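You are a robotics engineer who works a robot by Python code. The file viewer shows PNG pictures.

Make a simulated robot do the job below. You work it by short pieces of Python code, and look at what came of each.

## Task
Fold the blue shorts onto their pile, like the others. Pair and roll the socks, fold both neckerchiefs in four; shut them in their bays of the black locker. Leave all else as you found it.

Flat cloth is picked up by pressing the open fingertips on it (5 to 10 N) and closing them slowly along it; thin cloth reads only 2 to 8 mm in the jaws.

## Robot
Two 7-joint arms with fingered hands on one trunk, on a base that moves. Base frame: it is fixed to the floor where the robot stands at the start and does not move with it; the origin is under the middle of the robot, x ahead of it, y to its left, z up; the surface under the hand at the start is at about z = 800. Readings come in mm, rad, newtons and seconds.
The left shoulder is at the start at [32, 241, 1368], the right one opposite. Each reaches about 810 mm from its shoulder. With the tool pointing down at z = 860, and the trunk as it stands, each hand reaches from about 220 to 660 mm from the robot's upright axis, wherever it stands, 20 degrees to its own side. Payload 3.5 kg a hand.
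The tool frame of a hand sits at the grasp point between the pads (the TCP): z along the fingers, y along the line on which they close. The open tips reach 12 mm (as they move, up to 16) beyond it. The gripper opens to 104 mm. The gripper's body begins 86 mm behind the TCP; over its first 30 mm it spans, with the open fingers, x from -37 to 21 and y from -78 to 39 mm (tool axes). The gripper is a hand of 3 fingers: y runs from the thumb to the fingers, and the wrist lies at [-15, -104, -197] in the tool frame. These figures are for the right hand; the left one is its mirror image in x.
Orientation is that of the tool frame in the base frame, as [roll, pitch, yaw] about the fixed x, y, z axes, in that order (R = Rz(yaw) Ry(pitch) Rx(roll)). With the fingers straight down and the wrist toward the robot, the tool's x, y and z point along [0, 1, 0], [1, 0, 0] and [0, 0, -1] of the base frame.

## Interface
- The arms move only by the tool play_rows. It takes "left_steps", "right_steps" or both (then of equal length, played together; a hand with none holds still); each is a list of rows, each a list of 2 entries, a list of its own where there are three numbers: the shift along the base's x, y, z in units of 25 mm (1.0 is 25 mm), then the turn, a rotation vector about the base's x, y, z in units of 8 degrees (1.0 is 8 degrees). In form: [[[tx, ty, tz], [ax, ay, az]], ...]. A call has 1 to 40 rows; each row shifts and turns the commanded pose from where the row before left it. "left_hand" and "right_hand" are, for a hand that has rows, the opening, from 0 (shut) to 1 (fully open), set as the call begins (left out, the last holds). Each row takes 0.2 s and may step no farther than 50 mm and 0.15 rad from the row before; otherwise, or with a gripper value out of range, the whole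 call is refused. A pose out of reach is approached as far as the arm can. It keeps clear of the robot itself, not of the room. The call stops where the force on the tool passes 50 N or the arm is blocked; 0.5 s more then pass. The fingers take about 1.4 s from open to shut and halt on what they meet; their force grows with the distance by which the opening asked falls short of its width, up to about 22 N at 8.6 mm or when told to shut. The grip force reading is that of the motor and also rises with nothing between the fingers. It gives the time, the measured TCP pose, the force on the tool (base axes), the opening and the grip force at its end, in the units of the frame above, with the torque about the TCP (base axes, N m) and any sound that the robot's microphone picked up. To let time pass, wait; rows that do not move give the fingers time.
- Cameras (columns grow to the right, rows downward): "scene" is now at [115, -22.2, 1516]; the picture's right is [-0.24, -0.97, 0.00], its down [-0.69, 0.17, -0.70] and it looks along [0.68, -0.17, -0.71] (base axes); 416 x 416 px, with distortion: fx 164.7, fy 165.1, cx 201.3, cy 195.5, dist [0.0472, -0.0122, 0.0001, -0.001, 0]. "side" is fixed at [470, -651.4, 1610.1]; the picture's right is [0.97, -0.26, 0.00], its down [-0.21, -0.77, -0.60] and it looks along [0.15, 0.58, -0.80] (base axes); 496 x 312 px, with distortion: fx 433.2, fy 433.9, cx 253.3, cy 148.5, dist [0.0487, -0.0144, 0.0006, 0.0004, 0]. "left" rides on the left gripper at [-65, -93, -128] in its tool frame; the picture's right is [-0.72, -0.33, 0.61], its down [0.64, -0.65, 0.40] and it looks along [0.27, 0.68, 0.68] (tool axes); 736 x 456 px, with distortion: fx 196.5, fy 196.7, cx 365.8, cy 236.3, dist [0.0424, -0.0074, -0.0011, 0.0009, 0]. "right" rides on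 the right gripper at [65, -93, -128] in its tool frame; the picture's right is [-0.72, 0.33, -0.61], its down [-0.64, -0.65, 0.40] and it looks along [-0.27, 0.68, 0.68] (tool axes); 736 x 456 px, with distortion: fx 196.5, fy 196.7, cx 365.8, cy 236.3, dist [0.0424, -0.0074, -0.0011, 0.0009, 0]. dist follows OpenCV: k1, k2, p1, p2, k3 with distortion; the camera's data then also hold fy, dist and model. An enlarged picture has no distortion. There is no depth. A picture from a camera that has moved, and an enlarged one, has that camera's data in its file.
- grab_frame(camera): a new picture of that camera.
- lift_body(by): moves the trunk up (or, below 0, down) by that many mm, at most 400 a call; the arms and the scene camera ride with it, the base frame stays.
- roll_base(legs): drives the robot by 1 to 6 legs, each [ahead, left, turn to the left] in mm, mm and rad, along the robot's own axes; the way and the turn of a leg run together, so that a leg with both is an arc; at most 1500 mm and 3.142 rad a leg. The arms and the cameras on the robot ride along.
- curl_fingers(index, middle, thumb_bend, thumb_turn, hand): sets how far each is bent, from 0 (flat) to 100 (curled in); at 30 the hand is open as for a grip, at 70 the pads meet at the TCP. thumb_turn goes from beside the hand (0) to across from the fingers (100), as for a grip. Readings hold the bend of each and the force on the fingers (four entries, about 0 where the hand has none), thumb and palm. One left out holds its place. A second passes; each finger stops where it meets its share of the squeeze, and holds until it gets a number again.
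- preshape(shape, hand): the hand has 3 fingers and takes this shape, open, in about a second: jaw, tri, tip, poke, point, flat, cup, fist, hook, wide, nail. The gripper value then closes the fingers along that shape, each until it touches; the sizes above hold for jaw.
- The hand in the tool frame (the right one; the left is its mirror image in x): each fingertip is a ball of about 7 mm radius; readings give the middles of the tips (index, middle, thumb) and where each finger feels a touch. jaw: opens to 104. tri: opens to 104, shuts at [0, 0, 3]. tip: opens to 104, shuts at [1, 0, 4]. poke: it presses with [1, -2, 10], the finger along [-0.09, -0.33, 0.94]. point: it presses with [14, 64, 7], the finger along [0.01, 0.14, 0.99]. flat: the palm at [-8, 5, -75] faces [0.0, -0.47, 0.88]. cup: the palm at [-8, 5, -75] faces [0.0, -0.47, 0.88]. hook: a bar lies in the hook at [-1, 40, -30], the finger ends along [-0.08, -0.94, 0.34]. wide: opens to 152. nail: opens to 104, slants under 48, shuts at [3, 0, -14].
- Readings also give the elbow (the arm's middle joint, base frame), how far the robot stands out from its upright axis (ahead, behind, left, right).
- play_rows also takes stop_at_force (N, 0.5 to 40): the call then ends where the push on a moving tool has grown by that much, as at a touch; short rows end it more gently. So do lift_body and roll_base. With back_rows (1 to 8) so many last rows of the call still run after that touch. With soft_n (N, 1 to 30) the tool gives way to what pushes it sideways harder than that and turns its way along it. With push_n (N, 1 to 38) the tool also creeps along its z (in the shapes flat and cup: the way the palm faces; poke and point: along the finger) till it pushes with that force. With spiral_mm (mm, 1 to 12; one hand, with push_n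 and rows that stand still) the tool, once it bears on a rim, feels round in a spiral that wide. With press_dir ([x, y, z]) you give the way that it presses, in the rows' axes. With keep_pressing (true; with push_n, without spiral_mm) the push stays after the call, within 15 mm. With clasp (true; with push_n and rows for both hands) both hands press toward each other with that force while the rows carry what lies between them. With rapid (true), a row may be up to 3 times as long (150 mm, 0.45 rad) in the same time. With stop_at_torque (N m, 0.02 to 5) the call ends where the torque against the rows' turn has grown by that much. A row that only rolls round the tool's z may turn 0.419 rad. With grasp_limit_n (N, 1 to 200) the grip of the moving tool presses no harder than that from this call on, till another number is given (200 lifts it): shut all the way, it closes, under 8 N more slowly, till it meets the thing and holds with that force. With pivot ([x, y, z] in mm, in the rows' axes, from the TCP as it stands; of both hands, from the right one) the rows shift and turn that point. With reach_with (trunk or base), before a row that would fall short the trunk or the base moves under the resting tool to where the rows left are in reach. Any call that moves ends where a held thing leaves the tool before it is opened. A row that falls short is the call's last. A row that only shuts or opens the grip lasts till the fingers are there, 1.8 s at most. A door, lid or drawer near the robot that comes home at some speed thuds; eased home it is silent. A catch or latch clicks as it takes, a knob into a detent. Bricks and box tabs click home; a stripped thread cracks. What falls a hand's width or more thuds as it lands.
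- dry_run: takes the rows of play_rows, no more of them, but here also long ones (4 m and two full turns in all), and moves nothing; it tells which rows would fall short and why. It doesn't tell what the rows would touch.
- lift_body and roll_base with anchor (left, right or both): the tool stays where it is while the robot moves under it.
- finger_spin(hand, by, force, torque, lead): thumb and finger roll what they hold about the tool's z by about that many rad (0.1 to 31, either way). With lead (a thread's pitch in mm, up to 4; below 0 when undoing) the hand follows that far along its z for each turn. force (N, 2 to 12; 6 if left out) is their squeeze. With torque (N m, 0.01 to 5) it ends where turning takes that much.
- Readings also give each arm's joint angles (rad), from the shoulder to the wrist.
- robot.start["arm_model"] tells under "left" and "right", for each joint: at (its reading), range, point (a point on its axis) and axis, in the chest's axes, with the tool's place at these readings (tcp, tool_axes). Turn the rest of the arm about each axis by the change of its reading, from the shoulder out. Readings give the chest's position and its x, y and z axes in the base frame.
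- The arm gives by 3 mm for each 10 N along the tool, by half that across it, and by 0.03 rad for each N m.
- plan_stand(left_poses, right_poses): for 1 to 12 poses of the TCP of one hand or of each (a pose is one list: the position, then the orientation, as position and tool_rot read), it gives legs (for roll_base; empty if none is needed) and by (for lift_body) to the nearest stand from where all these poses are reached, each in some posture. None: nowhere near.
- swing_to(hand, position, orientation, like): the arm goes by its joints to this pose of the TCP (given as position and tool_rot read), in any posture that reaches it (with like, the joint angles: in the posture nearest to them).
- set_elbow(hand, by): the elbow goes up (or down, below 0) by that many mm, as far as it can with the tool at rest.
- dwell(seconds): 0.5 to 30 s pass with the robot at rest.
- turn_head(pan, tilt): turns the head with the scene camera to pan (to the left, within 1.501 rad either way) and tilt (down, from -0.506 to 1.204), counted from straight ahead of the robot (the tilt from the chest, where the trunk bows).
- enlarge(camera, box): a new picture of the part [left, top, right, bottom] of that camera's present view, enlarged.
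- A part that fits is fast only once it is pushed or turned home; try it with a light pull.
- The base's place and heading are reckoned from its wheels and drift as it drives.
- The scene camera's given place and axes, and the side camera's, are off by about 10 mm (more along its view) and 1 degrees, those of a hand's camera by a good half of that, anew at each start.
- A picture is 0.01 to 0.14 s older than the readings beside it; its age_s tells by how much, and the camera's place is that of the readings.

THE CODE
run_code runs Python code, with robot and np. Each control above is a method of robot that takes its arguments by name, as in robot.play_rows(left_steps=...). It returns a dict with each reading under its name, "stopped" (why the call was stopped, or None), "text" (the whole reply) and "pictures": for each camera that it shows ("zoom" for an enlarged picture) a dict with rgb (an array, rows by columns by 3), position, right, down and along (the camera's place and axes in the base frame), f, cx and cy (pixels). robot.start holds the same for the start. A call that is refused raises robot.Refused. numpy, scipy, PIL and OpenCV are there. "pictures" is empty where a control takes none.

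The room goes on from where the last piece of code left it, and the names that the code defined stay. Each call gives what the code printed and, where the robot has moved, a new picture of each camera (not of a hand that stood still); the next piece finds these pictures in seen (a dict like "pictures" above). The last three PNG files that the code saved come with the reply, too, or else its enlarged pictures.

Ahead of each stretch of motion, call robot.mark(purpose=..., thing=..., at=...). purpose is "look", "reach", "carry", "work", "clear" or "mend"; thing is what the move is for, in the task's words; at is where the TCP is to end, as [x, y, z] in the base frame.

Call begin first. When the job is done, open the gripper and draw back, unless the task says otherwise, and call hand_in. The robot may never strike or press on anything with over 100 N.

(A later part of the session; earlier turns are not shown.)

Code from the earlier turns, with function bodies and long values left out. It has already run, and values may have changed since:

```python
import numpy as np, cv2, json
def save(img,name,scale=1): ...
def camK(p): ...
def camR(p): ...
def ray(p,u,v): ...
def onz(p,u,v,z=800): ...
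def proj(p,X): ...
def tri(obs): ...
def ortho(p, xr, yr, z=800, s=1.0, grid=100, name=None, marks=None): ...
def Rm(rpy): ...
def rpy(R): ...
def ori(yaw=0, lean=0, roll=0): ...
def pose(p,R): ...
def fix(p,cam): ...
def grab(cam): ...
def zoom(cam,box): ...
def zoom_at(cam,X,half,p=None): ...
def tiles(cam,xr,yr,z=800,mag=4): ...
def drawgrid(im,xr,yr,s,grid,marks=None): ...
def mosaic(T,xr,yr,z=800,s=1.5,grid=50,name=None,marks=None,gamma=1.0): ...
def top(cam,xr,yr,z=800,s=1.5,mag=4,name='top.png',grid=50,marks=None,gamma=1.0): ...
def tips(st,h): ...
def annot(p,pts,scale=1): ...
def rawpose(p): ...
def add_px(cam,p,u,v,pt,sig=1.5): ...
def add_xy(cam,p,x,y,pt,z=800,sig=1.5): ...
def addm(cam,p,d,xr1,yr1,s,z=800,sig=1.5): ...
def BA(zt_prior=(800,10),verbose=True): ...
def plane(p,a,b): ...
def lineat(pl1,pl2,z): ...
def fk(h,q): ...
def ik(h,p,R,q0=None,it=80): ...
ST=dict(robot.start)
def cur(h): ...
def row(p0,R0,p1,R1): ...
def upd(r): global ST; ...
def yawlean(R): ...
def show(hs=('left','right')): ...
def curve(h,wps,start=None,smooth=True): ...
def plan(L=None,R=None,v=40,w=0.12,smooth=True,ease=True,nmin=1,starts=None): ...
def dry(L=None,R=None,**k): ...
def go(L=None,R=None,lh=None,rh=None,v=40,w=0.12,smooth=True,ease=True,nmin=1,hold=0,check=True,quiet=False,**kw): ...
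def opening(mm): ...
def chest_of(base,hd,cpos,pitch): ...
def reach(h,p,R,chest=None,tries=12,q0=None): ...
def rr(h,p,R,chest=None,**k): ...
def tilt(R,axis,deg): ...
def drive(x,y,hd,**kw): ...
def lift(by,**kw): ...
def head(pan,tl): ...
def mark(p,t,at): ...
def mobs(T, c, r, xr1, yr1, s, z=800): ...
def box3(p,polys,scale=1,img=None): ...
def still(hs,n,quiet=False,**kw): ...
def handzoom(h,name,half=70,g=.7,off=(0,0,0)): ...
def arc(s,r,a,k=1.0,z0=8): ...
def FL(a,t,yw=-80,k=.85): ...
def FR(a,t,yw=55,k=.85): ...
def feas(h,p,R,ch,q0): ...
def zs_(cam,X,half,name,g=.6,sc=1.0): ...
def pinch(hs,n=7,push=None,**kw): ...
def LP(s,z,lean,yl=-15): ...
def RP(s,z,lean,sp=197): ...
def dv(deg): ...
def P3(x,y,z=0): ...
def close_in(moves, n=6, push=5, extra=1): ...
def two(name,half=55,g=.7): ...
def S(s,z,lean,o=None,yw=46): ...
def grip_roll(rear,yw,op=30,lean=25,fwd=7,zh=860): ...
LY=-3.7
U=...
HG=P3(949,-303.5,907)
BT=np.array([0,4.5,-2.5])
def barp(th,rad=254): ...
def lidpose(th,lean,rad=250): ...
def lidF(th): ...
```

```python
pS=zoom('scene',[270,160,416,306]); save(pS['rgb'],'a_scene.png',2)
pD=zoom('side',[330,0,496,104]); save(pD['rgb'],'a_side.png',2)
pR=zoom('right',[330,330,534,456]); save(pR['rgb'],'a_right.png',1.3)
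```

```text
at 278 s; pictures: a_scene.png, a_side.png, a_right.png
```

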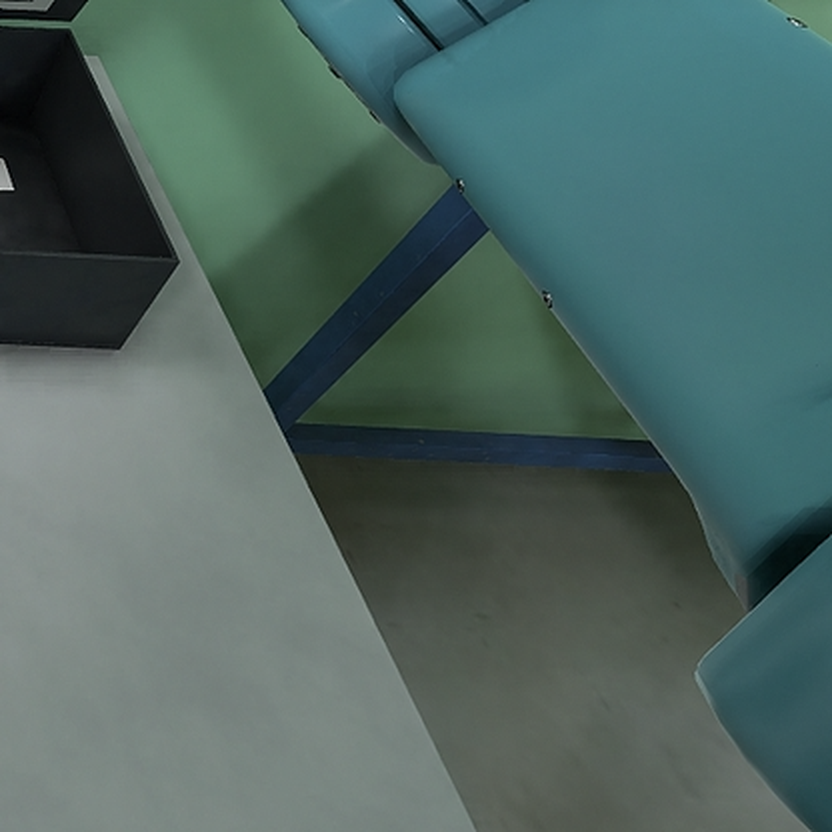

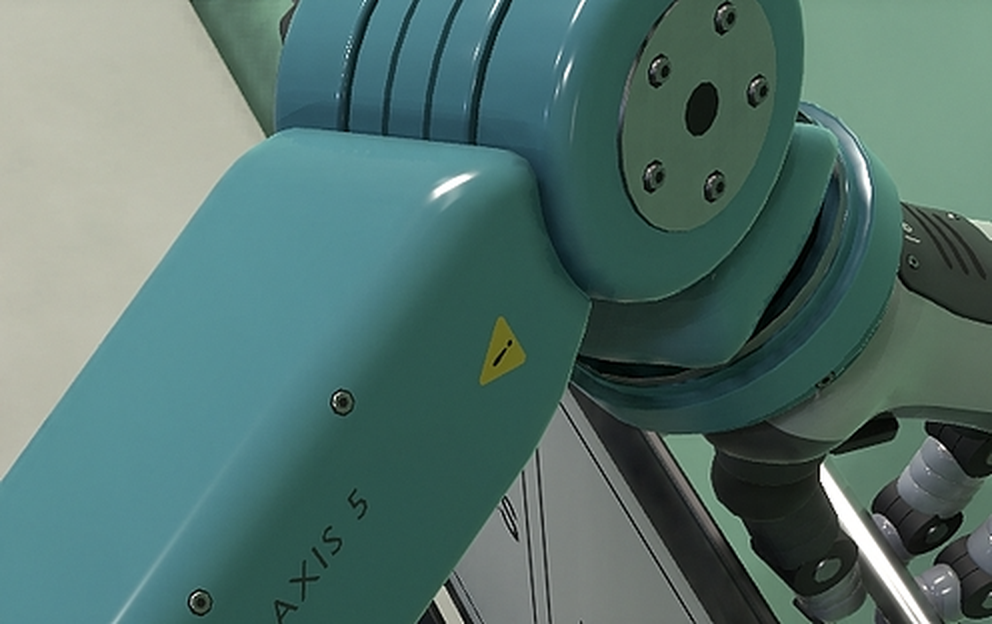

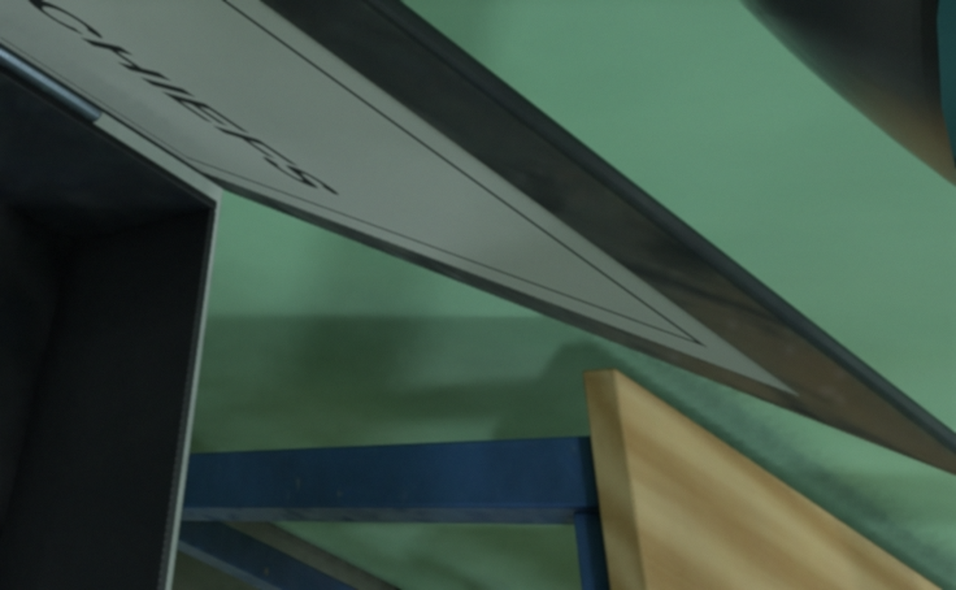

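```python
print('wall foot',onz(pR,235/1.3,522/1.3,0),onz(pR,398/1.3,588/1.3,0))
print('table corner',onz(pS,98/2,56/2,802))
print('side edge',onz(pD,190/2,0,802),onz(pD,266/2,135/2,802))
pR2=zoom('right',[380,420,440,456]); save(pR2['rgb'],'a_right.png',1.3)
pS2=zoom('scene',[305,215,365,275]); save(pS2['rgb'],'a_scene.png',2)
pL=grab('left'); save(pL['rgb'],'a_left.png',1.5)
for base,hd in (((90,-170),21),((100,-170),35),((105,-150),45),((110,-150),55)):
    ch=chest_of(base,hd,(36,0,1254),5)
    print('---',base,hd)
    for th,ln in ((70,12),(90,10),(100,10),(105,5),(105,15)):
        p,R=lidpose(th,ln,245); rr('right',p,R,ch)
```

```text
wall foot [ 1018.1 -1435.5     0. ] [ 1019.7 -1761.1     0. ]
table corner [1024.5 -642.4  802. ]
side edge [1085.9  377.5  802. ] [1079.1  268.2  802. ]
--- (90, -170) 21
right [ 894.7 -300.  1143.4] err 0 mm 0 deg q [1.44, 0.64, -0.84, 1.05, 0.57, -1.29, 0.64] elbow [ 523. -435. 1216.]
right [ 979.5 -305.5 1146.3] err 34 mm 2 deg q [1.53, 0.33, -0.24, 0.49, 0.1, -1.09, 0.24] elbow [ 525. -339. 1300.]
right [1021.  -308.2 1136.6] err 75 mm 3 deg q [1.63, 0.48, -1.21, 0.48, 0.82, -0.94, 0.51] elbow [ 527. -327. 1276.]
right [1040.7 -309.4 1129.5] err 94 mm 7 deg q [1.52, 0.46, -0.74, 0.56, 0.5, -1.04, 0.39] elbow [ 528. -341. 1278.]
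right [1041.2 -309.5 1128.8] err 76 mm 4 deg q [1.59, 0.5, -1.25, 0.52, 0.77, -0.82, 0.6] elbow [ 528. -333. 1262.]
--- (100, -170) 35
right [ 894.7 -300.  1143.4] err 0 mm 0 deg q [1.21, 1.13, -0.71, 1.45, 0.69, -1.39, 0.78] elbow [ 551. -471. 1208.]
right [ 979.5 -305.5 1146.3] err 0 mm 0 deg q [1.51, 0.83, -0.76, 0.73, 0.63, -1.17, 0.42] elbow [ 583. -381. 1241.]
right [1021.  -308.2 1136.6] err 19 mm 1 deg q [1.52, 0.64, -0.25, 0.46, 0.19, -1.07, 0.18] elbow [ 582. -318. 1301.]
right [1040.7 -309.4 1129.5] err 50 mm 3 deg q [1.51, 0.6, -0.04, 0.46, 0.05, -1.13, 0.09] elbow [ 583. -324. 1301.]
right [1041.2 -309.5 1128.8] err 24 mm 1 deg q [1.58, 0.79, -1.05, 0.51, 0.77, -0.88, 0.44] elbow [ 585. -311. 1277.]
--- (105, -150) 45
right [ 894.7 -300.  1143.4] err 0 mm 0 deg q [0.89, 1.63, -0.64, 1.62, 0.95, -1.18, 0.95] elbow [ 539. -483. 1269.]
right [ 979.5 -305.5 1146.3] err 0 mm 0 deg q [1.24, 1.24, -0.62, 1.04, 0.77, -1.23, 0.49] elbow [ 593. -398. 1227.]
right [1021.  -308.2 1136.6] err 0 mm 0 deg q [1.49, 1.04, -0.66, 0.57, 0.66, -1.08, 0.25] elbow [ 612. -337. 1246.]
right [1040.7 -309.4 1129.5] err 21 mm 3 deg q [-1.12, 2.42, -0.77, 0.4, 0.63, 0.72, 2.97] elbow [ 612. -286. 1309.]
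right [1041.2 -309.5 1128.8] err 0 mm 0 deg q [1.48, 1.01, -0.66, 0.5, 0.65, -0.93, 0.24] elbow [ 613. -330. 1243.]
--- (110, -150) 55
right [ 894.7 -300.  1143.4] err 0 mm 0 deg q [0.89, 2.07, -0.98, 1.73, 1.14, -0.88, 1.1] elbow [ 522. -463. 1349.]
right [ 979.5 -305.5 1146.3] err 0 mm 0 deg q [0.88, 1.71, -0.7, 1.19, 1.16, -1.01, 0.66] elbow [ 585. -417. 1285.]
right [1021.  -308.2 1136.6] err 0 mm 0 deg q [1.01, 1.42, -0.42, 0.85, 0.87, -1.11, 0.36] elbow [ 617. -361. 1238.]
right [1040.7 -309.4 1129.5] err 4 mm 0 deg q [1.72, 1.13, -0.55, 0.2, 0.52, -1.03, -0.01] elbow [ 638. -281. 1285.]
right [1041.2 -309.5 1128.8] err 0 mm 0 deg q [1.02, 1.41, -0.5, 0.81, 0.88, -0.95, 0.39] elbow [ 618. -359. 1236.]
at 278 s; pictures: a_right.png, a_scene.png, a_left.png
```

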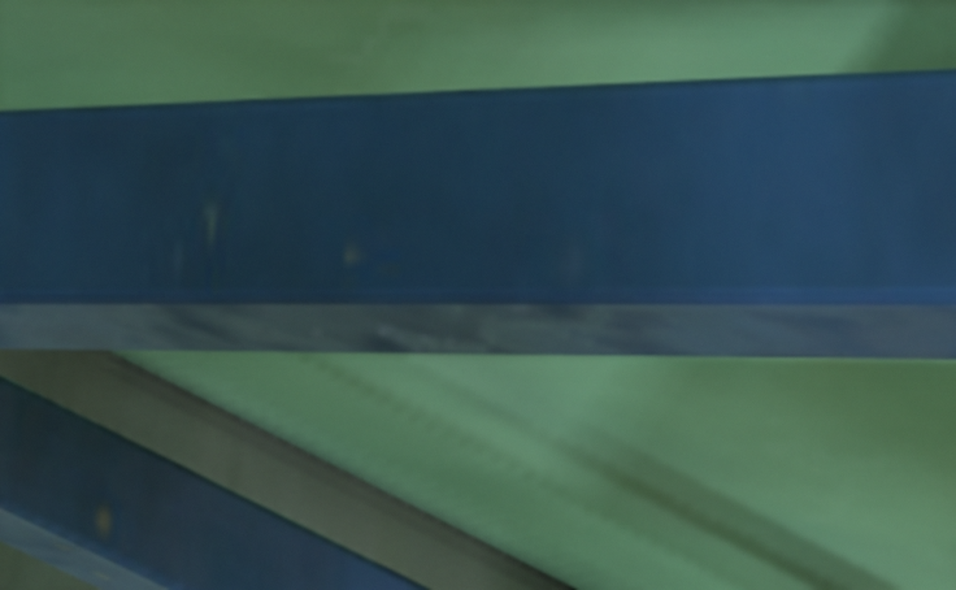

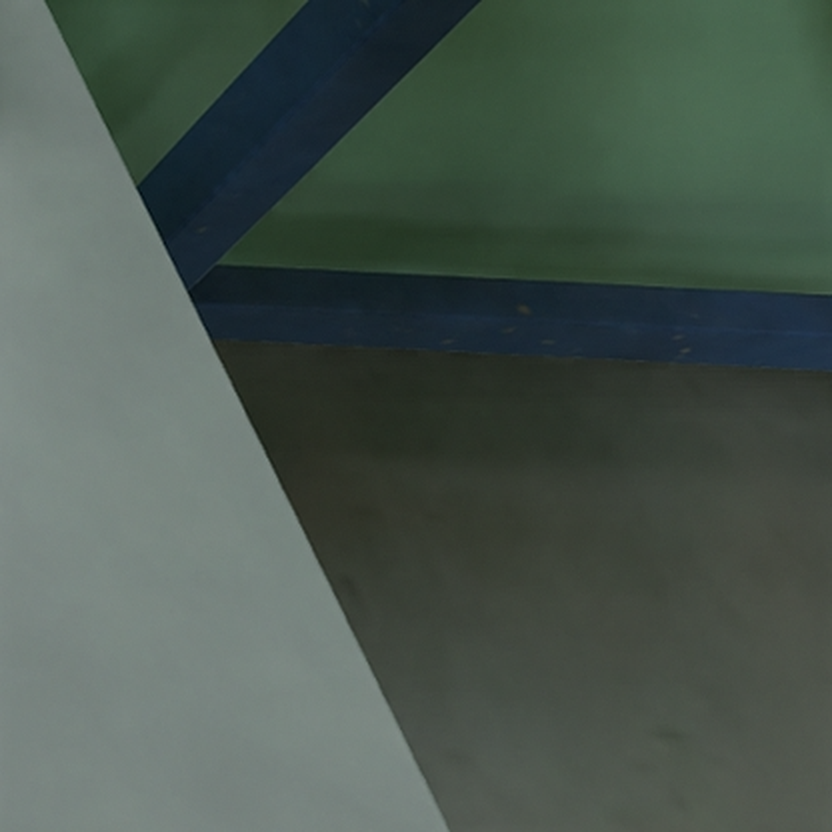

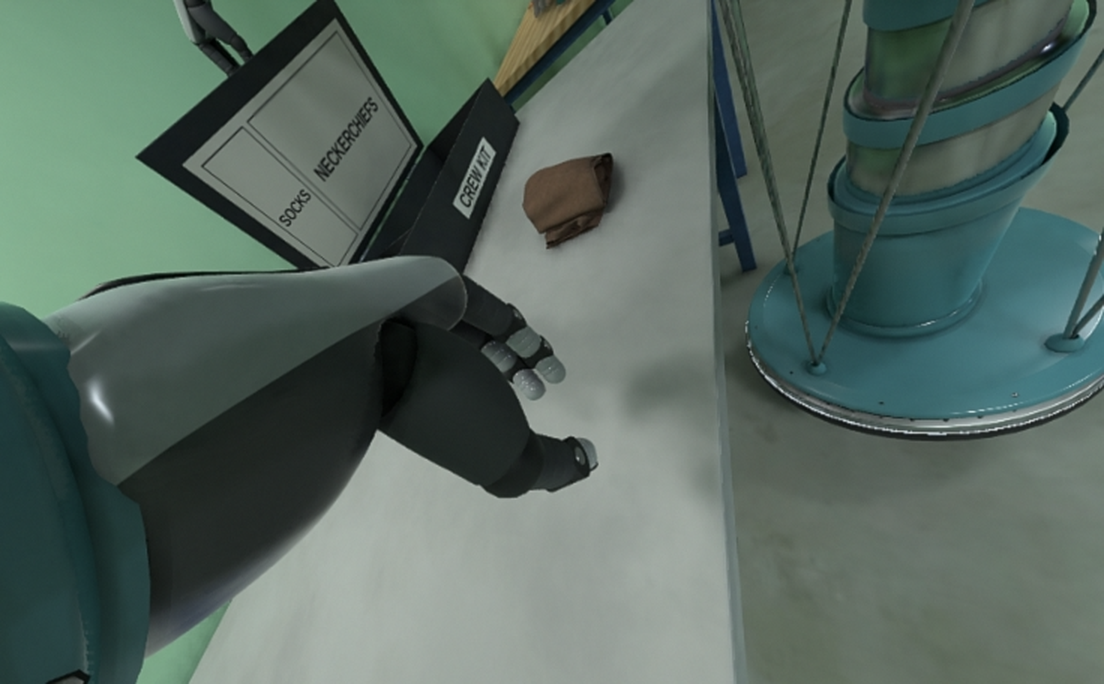

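```python
mark('work','locker lid (open)',list(np.round(lidpose(100,10,244)[0])))
r=go(R=[lidpose(76,12,245)],v=18,hold=2)
print(lidF(76),ST.get('right_touch'))
drive(102,-155,48,anchor='right')
show(['left','right'])
print(ST['right_ft_force'],ST.get('right_touch'))
head(np.radians(-55),0.7)
zs_('right',barp(76),80,'a_right.png',0.6,1.3)
```

```text
t 279.8 stopped: None base [89.9, -169.8, 0.369] chest [126.8, -155.7, 1253.7]
right [ 919.5 -299.6 1150.2] yaw -3 z [0.21, -0.01, -0.98] F [-1.8, 10.1, -11.5] w 5.9 gf 21.8 ff [13.1, 2.9, 0.1, 0.1, 18.5, 0.0] q [1.52, 0.555, -0.838, 0.84, 0.574, -1.206, 0.55]
["right joints allow a turn about the tool's z of: [0.698, -0.698]"]
tang -3.7 rad -11.6 [[6.3, 8.7, -3.1], [-10.1, 8.2, -2.0], [3.6, 0.5, -4.2]]
leg [18.53, 5.37, 0.47] took 4.1
t 283.9 stopped: None base [110.4, -152.3, 0.842] chest [129.3, -129.7, 1255.9]
left [151.  318.7 881.1] yaw -28 z [0.03, -0.02, -1.0] F [0.5, -0.4, -0.2] w 36.1 gf 0.0 ff [0.1, 0.0, 0.0, 0.1, 0.0, 0.0] q [0.984, 1.271, -1.372, 1.845, 1.897, -0.761, -1.103]
right [ 921.2 -292.6 1147.2] yaw -3 z [0.21, -0.01, -0.98] F [-0.6, 11.3, -14.3] w 2.4 gf 21.9 ff [13.2, 3.2, 0.0, 0.1, 19.3, 0.0] q [0.96, 1.634, -0.696, 1.518, 0.974, -1.147, 0.878]
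[-0.6, 11.3, -14.3] [[5.7, 7.6, -2.2], [-9.7, 8.4, -4.2], [4.1, 1.9, -4.9]]
at 285 s; pictures: scene, right, left, side, a_right.png
```

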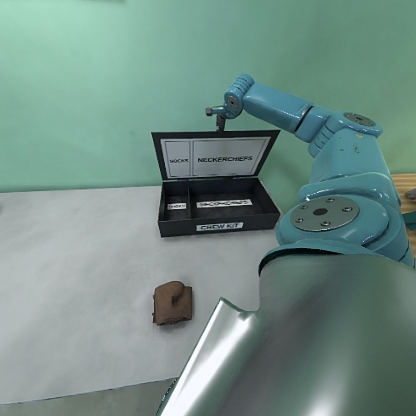

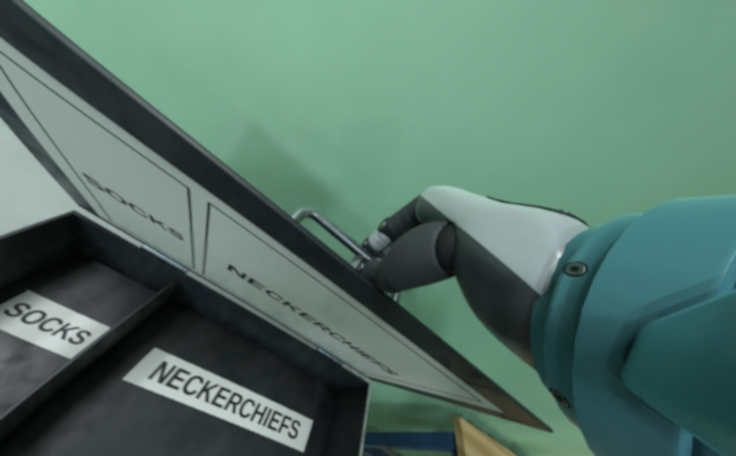

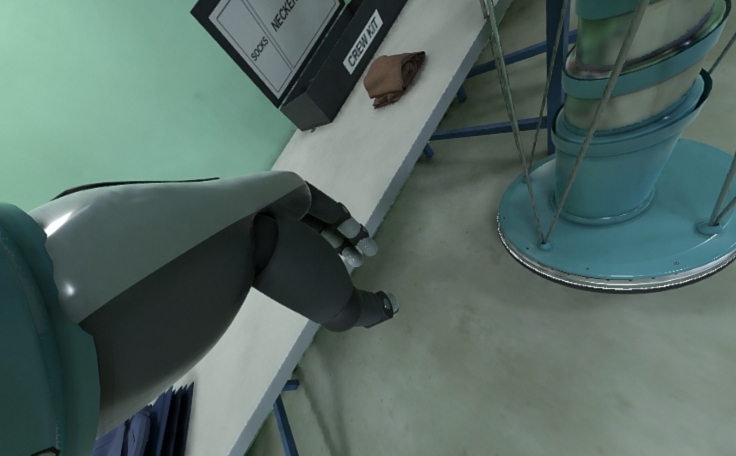

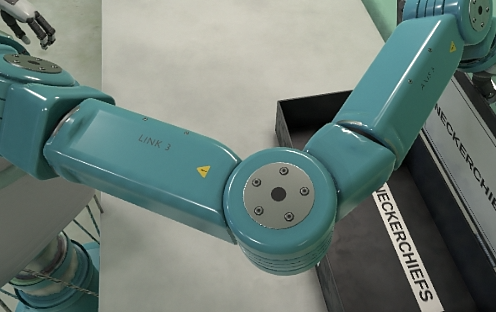

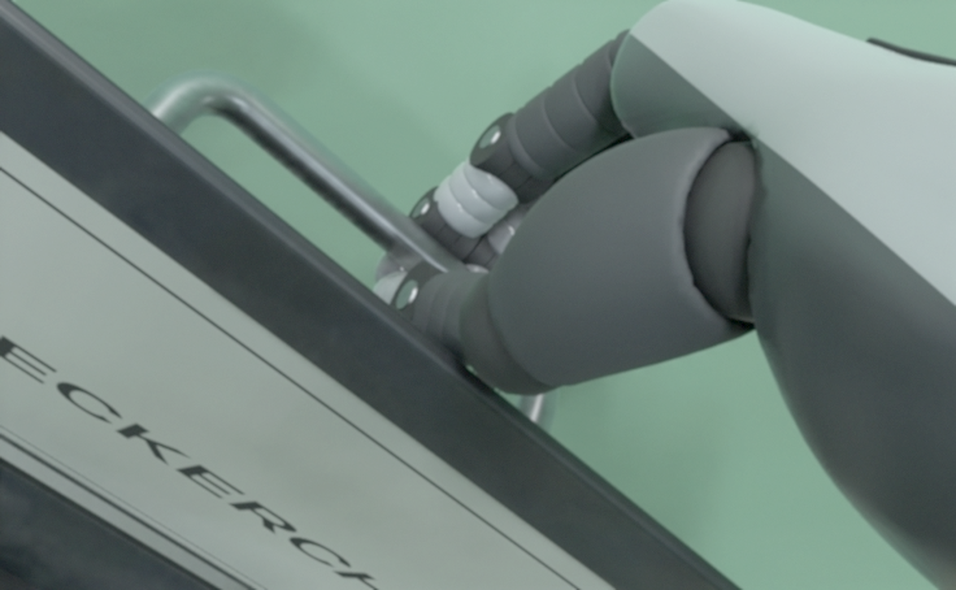

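```python
pD=zoom('side',[413,30,496,100]); save(pD['rgb'],'a_side.png',2)
pS=zoom_at('scene',P3(900,-290,1020),75); save(pS['rgb'],'a_scene.png',2)
pR=grab('right'); save(pR['rgb'],'a_right.png',1.5)
print(ST['right_fingertips'],ST['right_bend'])
```

```text
[[5.5, 9.3, 2.9], [-9.9, 8.2, 1.8], [2.9, -0.3, 1.1]] [70.0, 70.0, 71.0, 100.0]
at 285 s; pictures: a_side.png, a_scene.png, a_right.png
```

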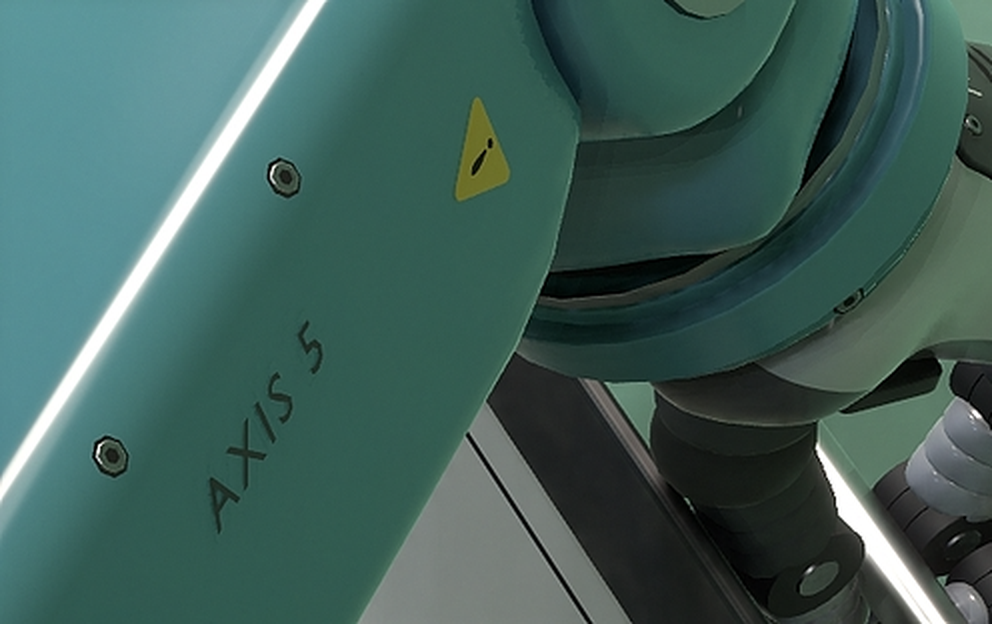

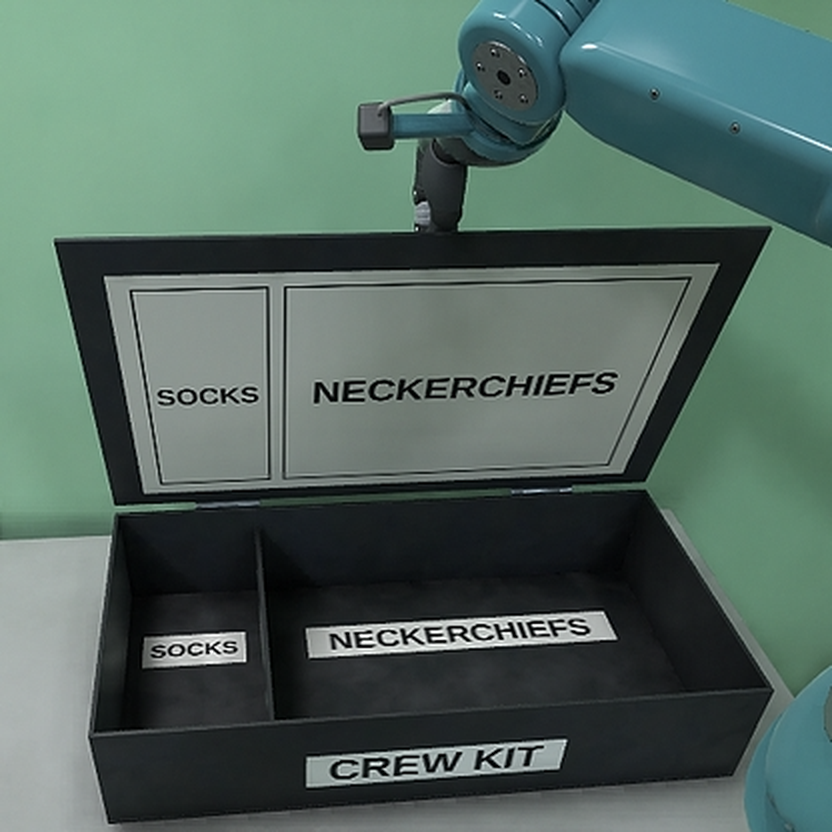

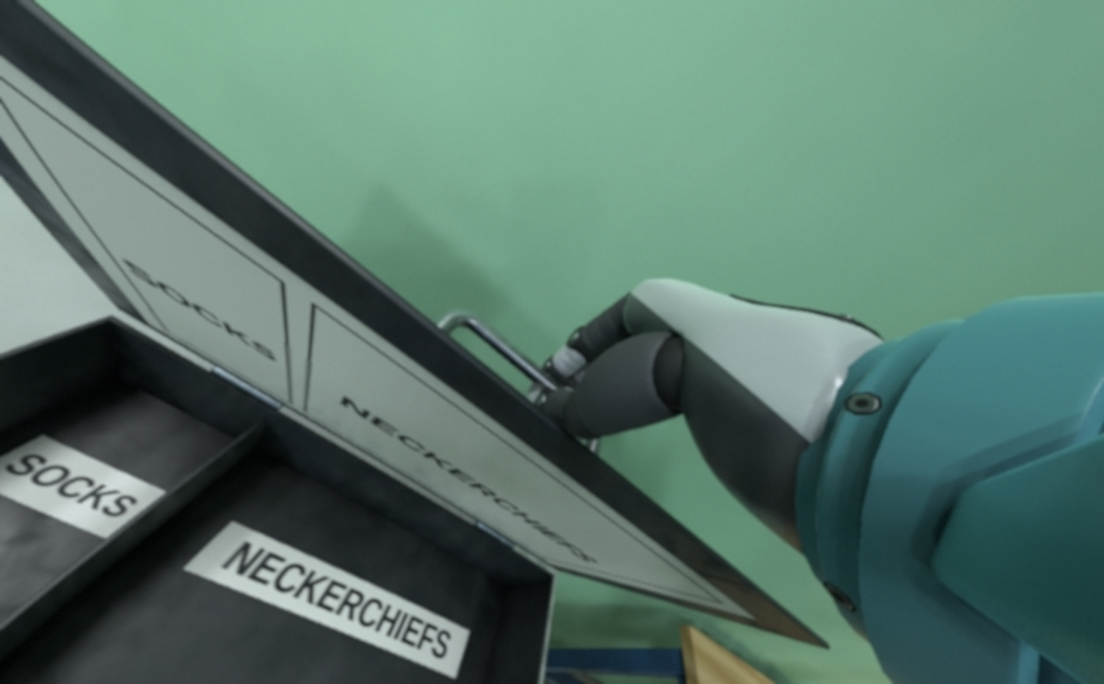

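```python
s=2;l=1.5
for n,a,b in (('hL0',(193,506),(212,367)),('hL1',(260,503),(280,407)),('hR0',(511,492),(476,521)),('hR1',(573,490),(515,545)),('backL',(114,513),(110,316)),('backR',(645,490),(555,571)),('lidR',(771,227),(829,648)),('div',(257,530),(266,421)),('neckBL',(306,628),(232,520)),('neckFL',(306,658),(184,569)),('neckBR',(604,610),(470,630)),('sockBR',(245,631),(164,491)),('sockFR',(246,662),(104,539))):
    print(n,tri([(pS,a[0]/s,a[1]/s),(pR,b[0]/l,b[1]/l)]))
for n,a,z in (('FL',(90,733),905),('FR',(772,688),905),('divF',(273,719),905),('botL',(108,822),802),('botR',(735,774),802)):
    print(n,onz(pS,a[0]/s,a[1]/s,z))
```

```text
hL0 (array([956.9, -95.8, 900.8]), [2.6, 2.6])
hL1 (array([ 955.3, -157.5,  900.6]), [3.0, 3.0])
hR0 (array([ 957.7, -401.9,  891.9]), [2.8, 2.8])
hR1 (array([ 956.9, -466.2,  890.8]), [1.2, 1.2])
backL (array([952.9, -24.2, 901.2]), [2.2, 2.2])
backR (array([ 955.7, -541.8,  887.1]), [0.0, 0.0])
lidR (array([ 877.6, -536. , 1172.2]), [1.2, 1.2])
div (array([ 950.4, -153.9,  872.7]), [2.5, 2.5])
neckBL (array([ 889.4, -193.2,  797.6]), [3.4, 3.4])
neckFL (array([ 848.8, -191.5,  796.7]), [0.8, 0.8])
neckBR (array([ 885.6, -492.7,  793.8]), [1.4, 1.4])
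sockBR (array([ 888.7, -134.5,  801. ]), [3.9, 3.9])
sockFR (array([ 848.2, -133.9,  799.3]), [3.0, 3.0])
FL [682.7 -23.5 905. ]
FR [ 670.1 -521.7  905. ]
divF [ 681.3 -150.9  905. ]
botL [682.5 -21.7 802. ]
botR [ 671.  -525.8  802. ]
at 285 s; pictures: none, as the robot has not moved
```

```python
LY=-1.3; U=P3(np.cos(np.radians(LY)),np.sin(np.radians(LY)),0)
HG=P3(955,-290,905); BT=np.array([0,4,-8.])
print(lidpose(75,12,252)[0])
def lp(th,ln,rad=249):
    R=ori(-2,ln); return (barp(th,rad)-R@BT,R)
path=[lp(81,6),lp(87,1),lp(92,-3)]
for p,R in path: rr('right',p,R)
print(dry(None,path))
```

```text
[ 922.5 -289.3 1146.5]
right [ 947.9 -289.8 1145.6] err 0 mm 0 deg q [1.09, 1.39, -0.56, 1.22, 0.9, -1.32, 0.58] elbow [ 588. -419. 1235.]
right [ 973.3 -290.4 1144.9] err 0 mm 0 deg q [1.35, 1.18, -0.54, 0.86, 0.73, -1.39, 0.32] elbow [ 612. -360. 1236.]
right [ 994.2 -290.8 1142.4] err 2 mm 0 deg q [1.79, 0.93, -0.62, 0.2, 0.51, -1.22, 0.04] elbow [ 620. -290. 1300.]
4 rows: every row is in reach
every row is in reach
at 285 s; pictures: scene, side
```

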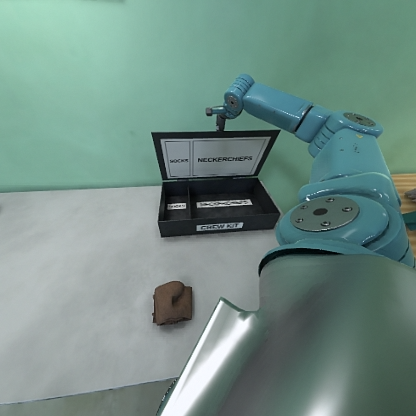

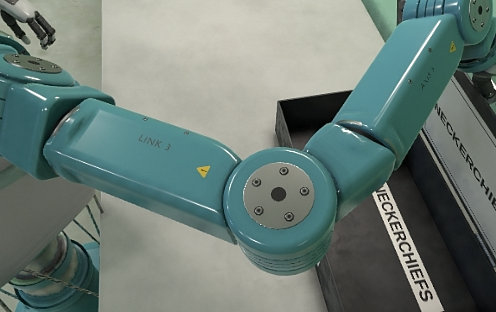

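```python
path=[lp(81,7),lp(87,2),lp(92,-1)]
mark('work','locker lid (open)',list(np.round(path[-1][0])))
go(R=path,v=10,hold=3,stop_at_force=14)
print(lidF(92),ST.get('right_touch'),ST['right_ft_torque'])
pR=grab('right'); save(pR['rgb'],'a_right.png',1.5)
pS=zoom_at('scene',P3(930,-290,1050),70); save(pS['rgb'],'a_scene.png',2)
```

```text
t 289.1 stopped: None base [110.4, -152.3, 0.842] chest [126.9, -129.4, 1254.2]
right [ 989.7 -291.3 1146. ] yaw -2 z [-0.03, 0.01, -1.0] F [-4.7, 5.6, -4.1] w 1.8 gf 22.4 ff [14.0, 3.7, 0.0, 0.1, 39.5, 0.0] q [1.665, 1.014, -0.649, 0.424, 0.623, -1.297, 0.126]
["right joints allow a turn about the tool's z of: [0.349, -0.175]"]
tang -3.5 rad -5.4 [[2.9, 6.6, -3.2], [-9.8, 7.3, -4.0], [3.0, 1.1, -5.8]] [-0.03, 0.67, 0.02]
at 289 s; pictures: scene, right, side, a_right.png, a_scene.png
```

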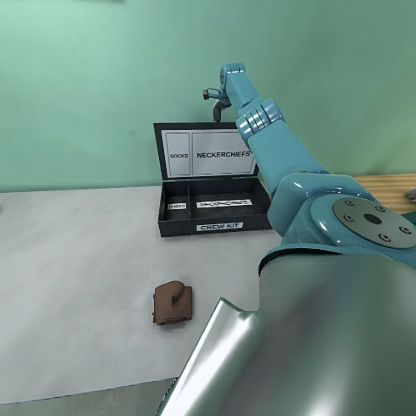

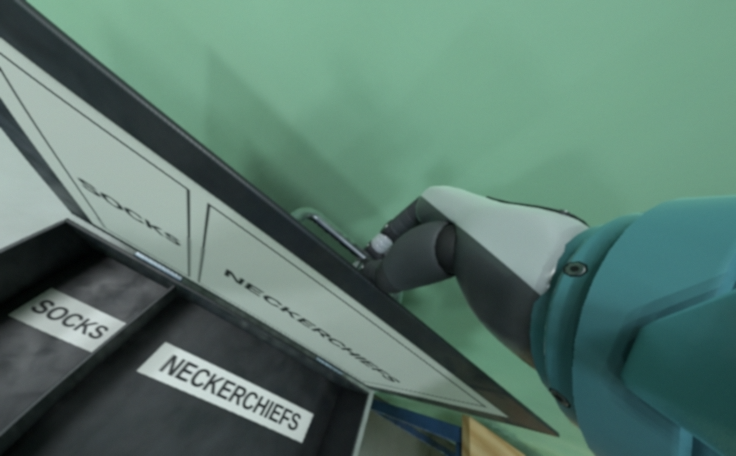

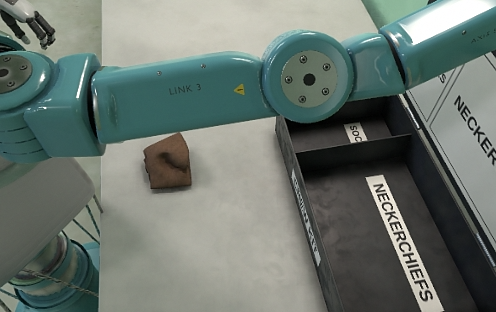

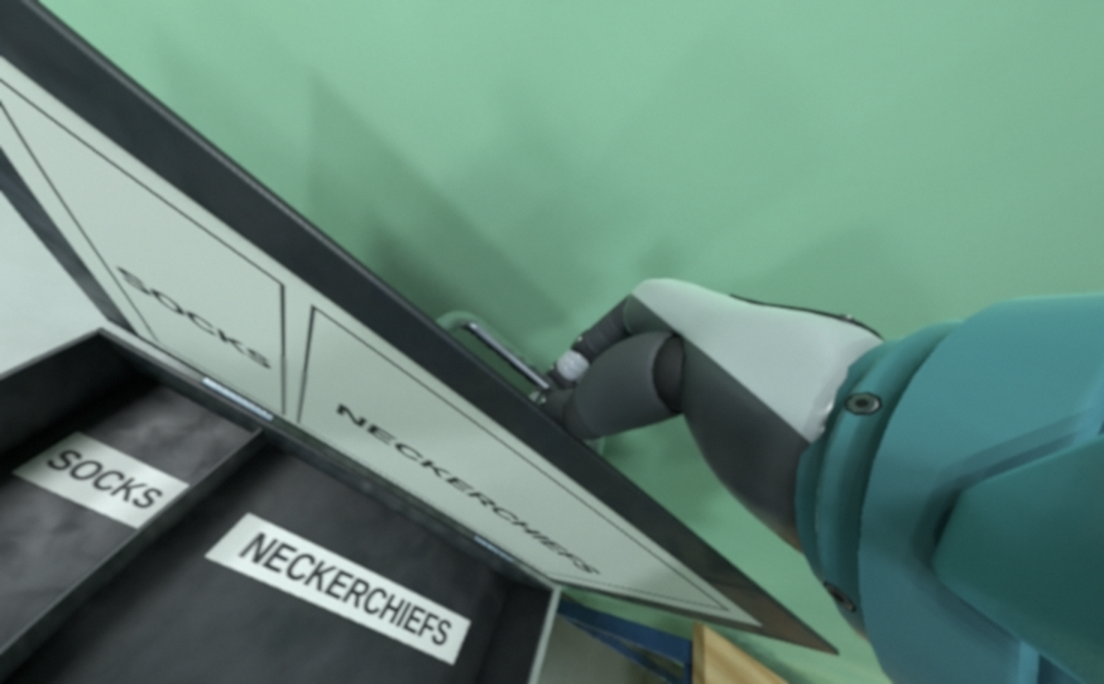

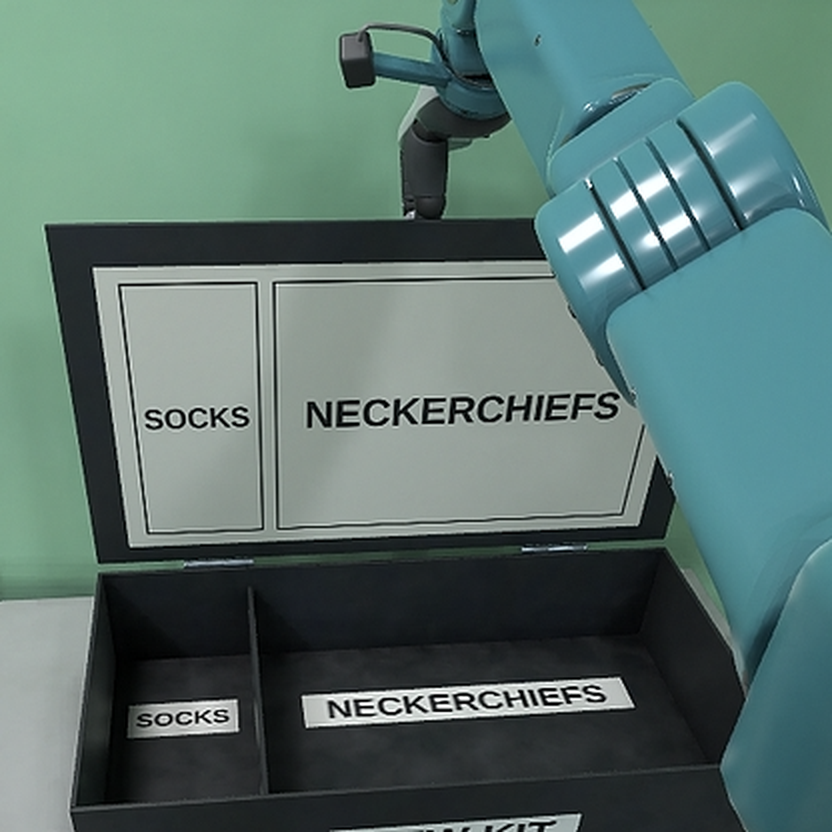

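```python
pD=grab('side')
def ray(p,u,v):
    a=onz(p,u,v,0.0); b=onz(p,u,v,500.0); return np.array(a),np.array(b)
def ony(p,u,v,y):
    a,b=ray(p,u,v); t=(y-a[1])/(b[1]-a[1]); return a+t*(b-a)
def onx(p,u,v,x):
    a,b=ray(p,u,v); t=(x-a[0])/(b[0]-a[0]); return a+t*(b-a)
print('lidL scene',[np.round(onx(pS,45/2,223/2,x)) for x in (940,955,970)])
print('lid hingeL scene',[np.round(onx(pS,97/2,562/2,x)) for x in (940,955,970)])
print('lidR right',[np.round(ony(pR,836/1.5,653/1.5,y)) for y in (-530,-540,-550)])
print('backR right',[np.round(ony(pR,560/1.5,590/1.5,y)) for y in (-530,-540,-550)])
pL=zoom_at('left',P3(950,-100,1000),70)
if pL is not None: save(pL['rgb'],'a_left.png',1.3)
save(zoom('side',[330,0,496,104])['rgb'],'a_side.png',2)
```

```text
Traceback (most recent call last):
  File "code117", line 3, in ray
    a=onz(p,u,v,0.0); b=onz(p,u,v,500.0); return np.array(a),np.array(b)
  File "code4", line 10, in onz
    o,w=ray(p,u,v); return o+w*(z-o[2])/w[2]
        ~~~^^^^^^^
  File "code117", line 3, in ray
    a=onz(p,u,v,0.0); b=onz(p,u,v,500.0); return np.array(a),np.array(b)
  File "code4", line 10, in onz
    o,w=ray(p,u,v); return o+w*(z-o[2])/w[2]
        ~~~^^^^^^^
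RecursionError: maximum recursion depth exceeded
at 289 s; pictures: none, as the robot has not moved
```

```python
print([k for k in pR.keys()], [k for k in pS.keys()])
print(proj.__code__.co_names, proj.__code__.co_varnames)
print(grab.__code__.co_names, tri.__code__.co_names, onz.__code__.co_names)
import cv2
def ray(p,u,v):
    f=p['f']; fy=p.get('fy',f)
    if p.get('dist') is not None:
        K=np.array([[f,0,p['cx']],[0,fy,p['cy']],[0,0,1.]])
        xy=cv2.undistortPointsIter(np.array([[[u,v]]],float),K,np.array(p['dist'],float),None,None,(cv2.TERM_CRITERIA_COUNT|cv2.TERM_CRITERIA_EPS,50,1e-9))[0,0] if hasattr(cv2,'undistortPointsIter') else cv2.undistortPoints(np.array([[[u,v]]],float),K,np.array(p['dist'],float))[0,0]
    else:
        xy=((u-p['cx'])/f,(v-p['cy'])/fy)
    w=np.array(p['right'])*xy[0]+np.array(p['down'])*xy[1]+np.array(p['along'])
    return np.array(p['position'],float),w/np.linalg.norm(w)
for p,uv in ((pR,(600,400)),(pR,(30,300)),(pS,(40,380)),(pD,(20,20))):
    X=onz(p,uv[0],uv[1],802); print(uv,proj(p,X))
```

```text
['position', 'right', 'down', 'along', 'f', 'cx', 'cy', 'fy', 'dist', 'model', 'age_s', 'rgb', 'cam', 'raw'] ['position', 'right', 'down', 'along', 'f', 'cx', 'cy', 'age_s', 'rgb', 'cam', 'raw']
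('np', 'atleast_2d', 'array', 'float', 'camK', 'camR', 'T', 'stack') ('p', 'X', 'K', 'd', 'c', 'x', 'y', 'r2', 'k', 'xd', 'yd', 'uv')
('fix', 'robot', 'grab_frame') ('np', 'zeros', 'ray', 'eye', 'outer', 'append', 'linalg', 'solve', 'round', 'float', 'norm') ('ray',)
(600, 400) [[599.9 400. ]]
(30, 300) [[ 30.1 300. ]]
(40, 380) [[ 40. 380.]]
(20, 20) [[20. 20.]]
at 289 s; pictures: none, as the robot has not moved
```

```python
def onax(p,u,v,ax,val):
    o,w=ray(p,u,v); return o+w*(val-o[ax])/w[ax]
print('lidL scene',[np.round(onax(pS,45/2,223/2,0,x)) for x in (940,955,970)])
print('lid hingeL scene',[np.round(onax(pS,97/2,562/2,0,x)) for x in (940,955,970)])
print('lidR right',[np.round(onax(pR,836/1.5,653/1.5,1,y)) for y in (-530,-540,-550)])
print('backR right',[np.round(onax(pR,560/1.5,590/1.5,1,y)) for y in (-530,-540,-550)])
print('backR right z',np.round(onz(pR,560/1.5,590/1.5,903)),'backL',np.round(onz(pR,101/1.5,326/1.5,903)))
pL=grab('left'); save(pL['rgb'],'a_left.png',1.3)
pD=zoom('side',[330,0,496,104]); save(pD['rgb'],'a_side.png',2)
```

```text
lidL scene [array([ 940.,  -31., 1191.]), array([ 955.,  -29., 1187.]), array([ 970.,  -27., 1182.])]
lid hingeL scene [array([940., -29., 919.]), array([955., -27., 909.]), array([970., -25., 899.])]
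lidR right [array([ 951., -530., 1181.]), array([ 953., -540., 1178.]), array([ 955., -550., 1175.])]
backR right [array([ 944., -530.,  907.]), array([ 945., -540.,  895.]), array([ 947., -550.,  883.])]
backR right z [ 944. -533.  903.] backL [953. -20. 903.]
at 289 s; pictures: a_left.png, a_side.png
```

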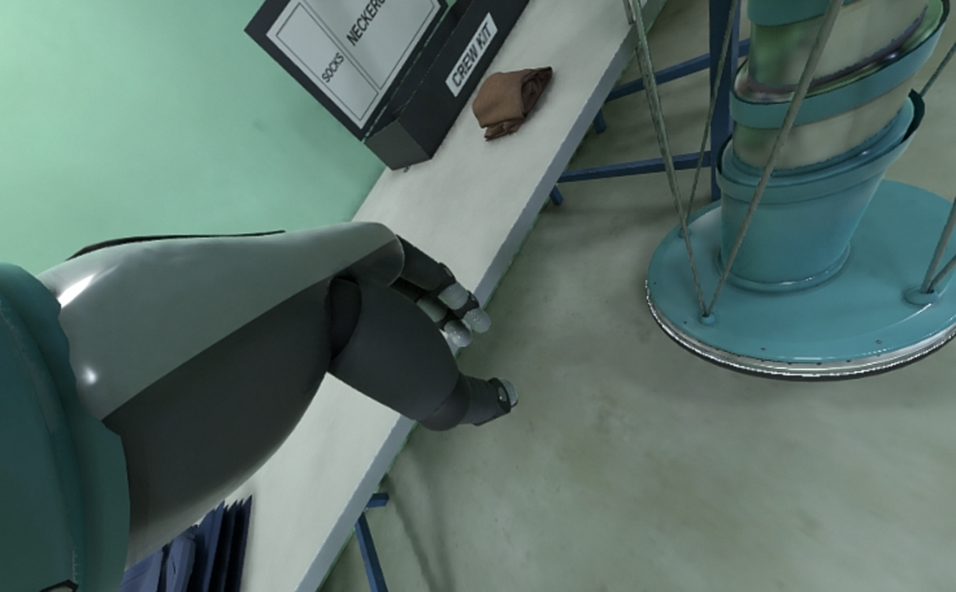

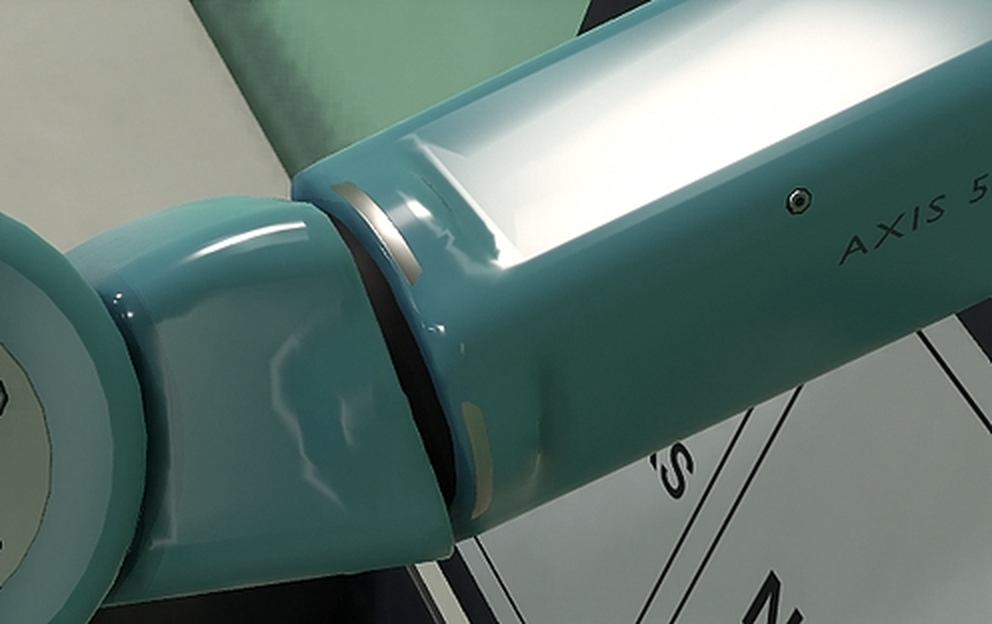

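```python
mark('clear','locker lid handle',[985,-291,1200])
r=robot.curl_fingers(hand='right',index=50,middle=50); upd(r); show(['right']); print(ST['right_fingertips'],ST.get('right_touch'), r['text'][-300:])
pR=grab('right'); save(pR['rgb'],'a_right.png',1.5)
path=[(P3(996,-291,1160),ori(-2,5)),(P3(1004,-291,1178),ori(-2,12)),(P3(1008,-291,1200),ori(-2,20))]
for p,R in path: rr('right',p,R)
print(dry(None,path))
```

```text
t 290.4 stopped: None base [110.4, -152.3, 0.842] chest [127.4, -131.0, 1256.0]
right [ 993.8 -293.5 1146.3] yaw -2 z [-0.01, 0.01, -1.0] F [-1.3, 1.4, 3.4] w 19.0 gf 3.6 ff [0.0, 0.0, 0.0, 0.1, 7.6, 0.0] q [1.637, 1.03, -0.641, 0.457, 0.632, -1.285, 0.14]
[[0.3, 28.8, 2.4], [-10.8, 33.1, 1.3], [2.9, -4.3, 2.8]] [None, None, [3.7, -30.4, -40.3]] .7]
trunk travel left (down, up): [-349.0, 405.0]
robot x, y, heading: [110.4, -152.3, 0.842]
stands out: [532.0, 240.0, 587.0, 818.0]
chest position: [127.4, -131.0, 1256.0]
chest axes: [[0.6639, 0.7422, -0.0913], [-0.7454, 0.6667, -0.0005], [0.0605, 0.0684, 0.9958]]
head pan, tilt: [-0.958, 0.702]
right [ 996. -291. 1160.] err 0 mm 0 deg q [1.47, 1.12, -0.6, 0.73, 0.68, -1.29, 0.26] elbow [ 615. -344. 1250.]
right [1004. -291. 1178.] err 0 mm 0 deg q [1.37, 1.19, -0.58, 0.88, 0.68, -1.22, 0.35] elbow [ 610. -364. 1241.]
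right [1008. -291. 1200.] err 0 mm 0 deg q [1.26, 1.27, -0.56, 1.05, 0.67, -1.14, 0.48] elbow [ 601. -387. 1236.]
5 rows: every row is in reach
every row is in reach
at 290 s; pictures: scene, right, side, a_right.png
```

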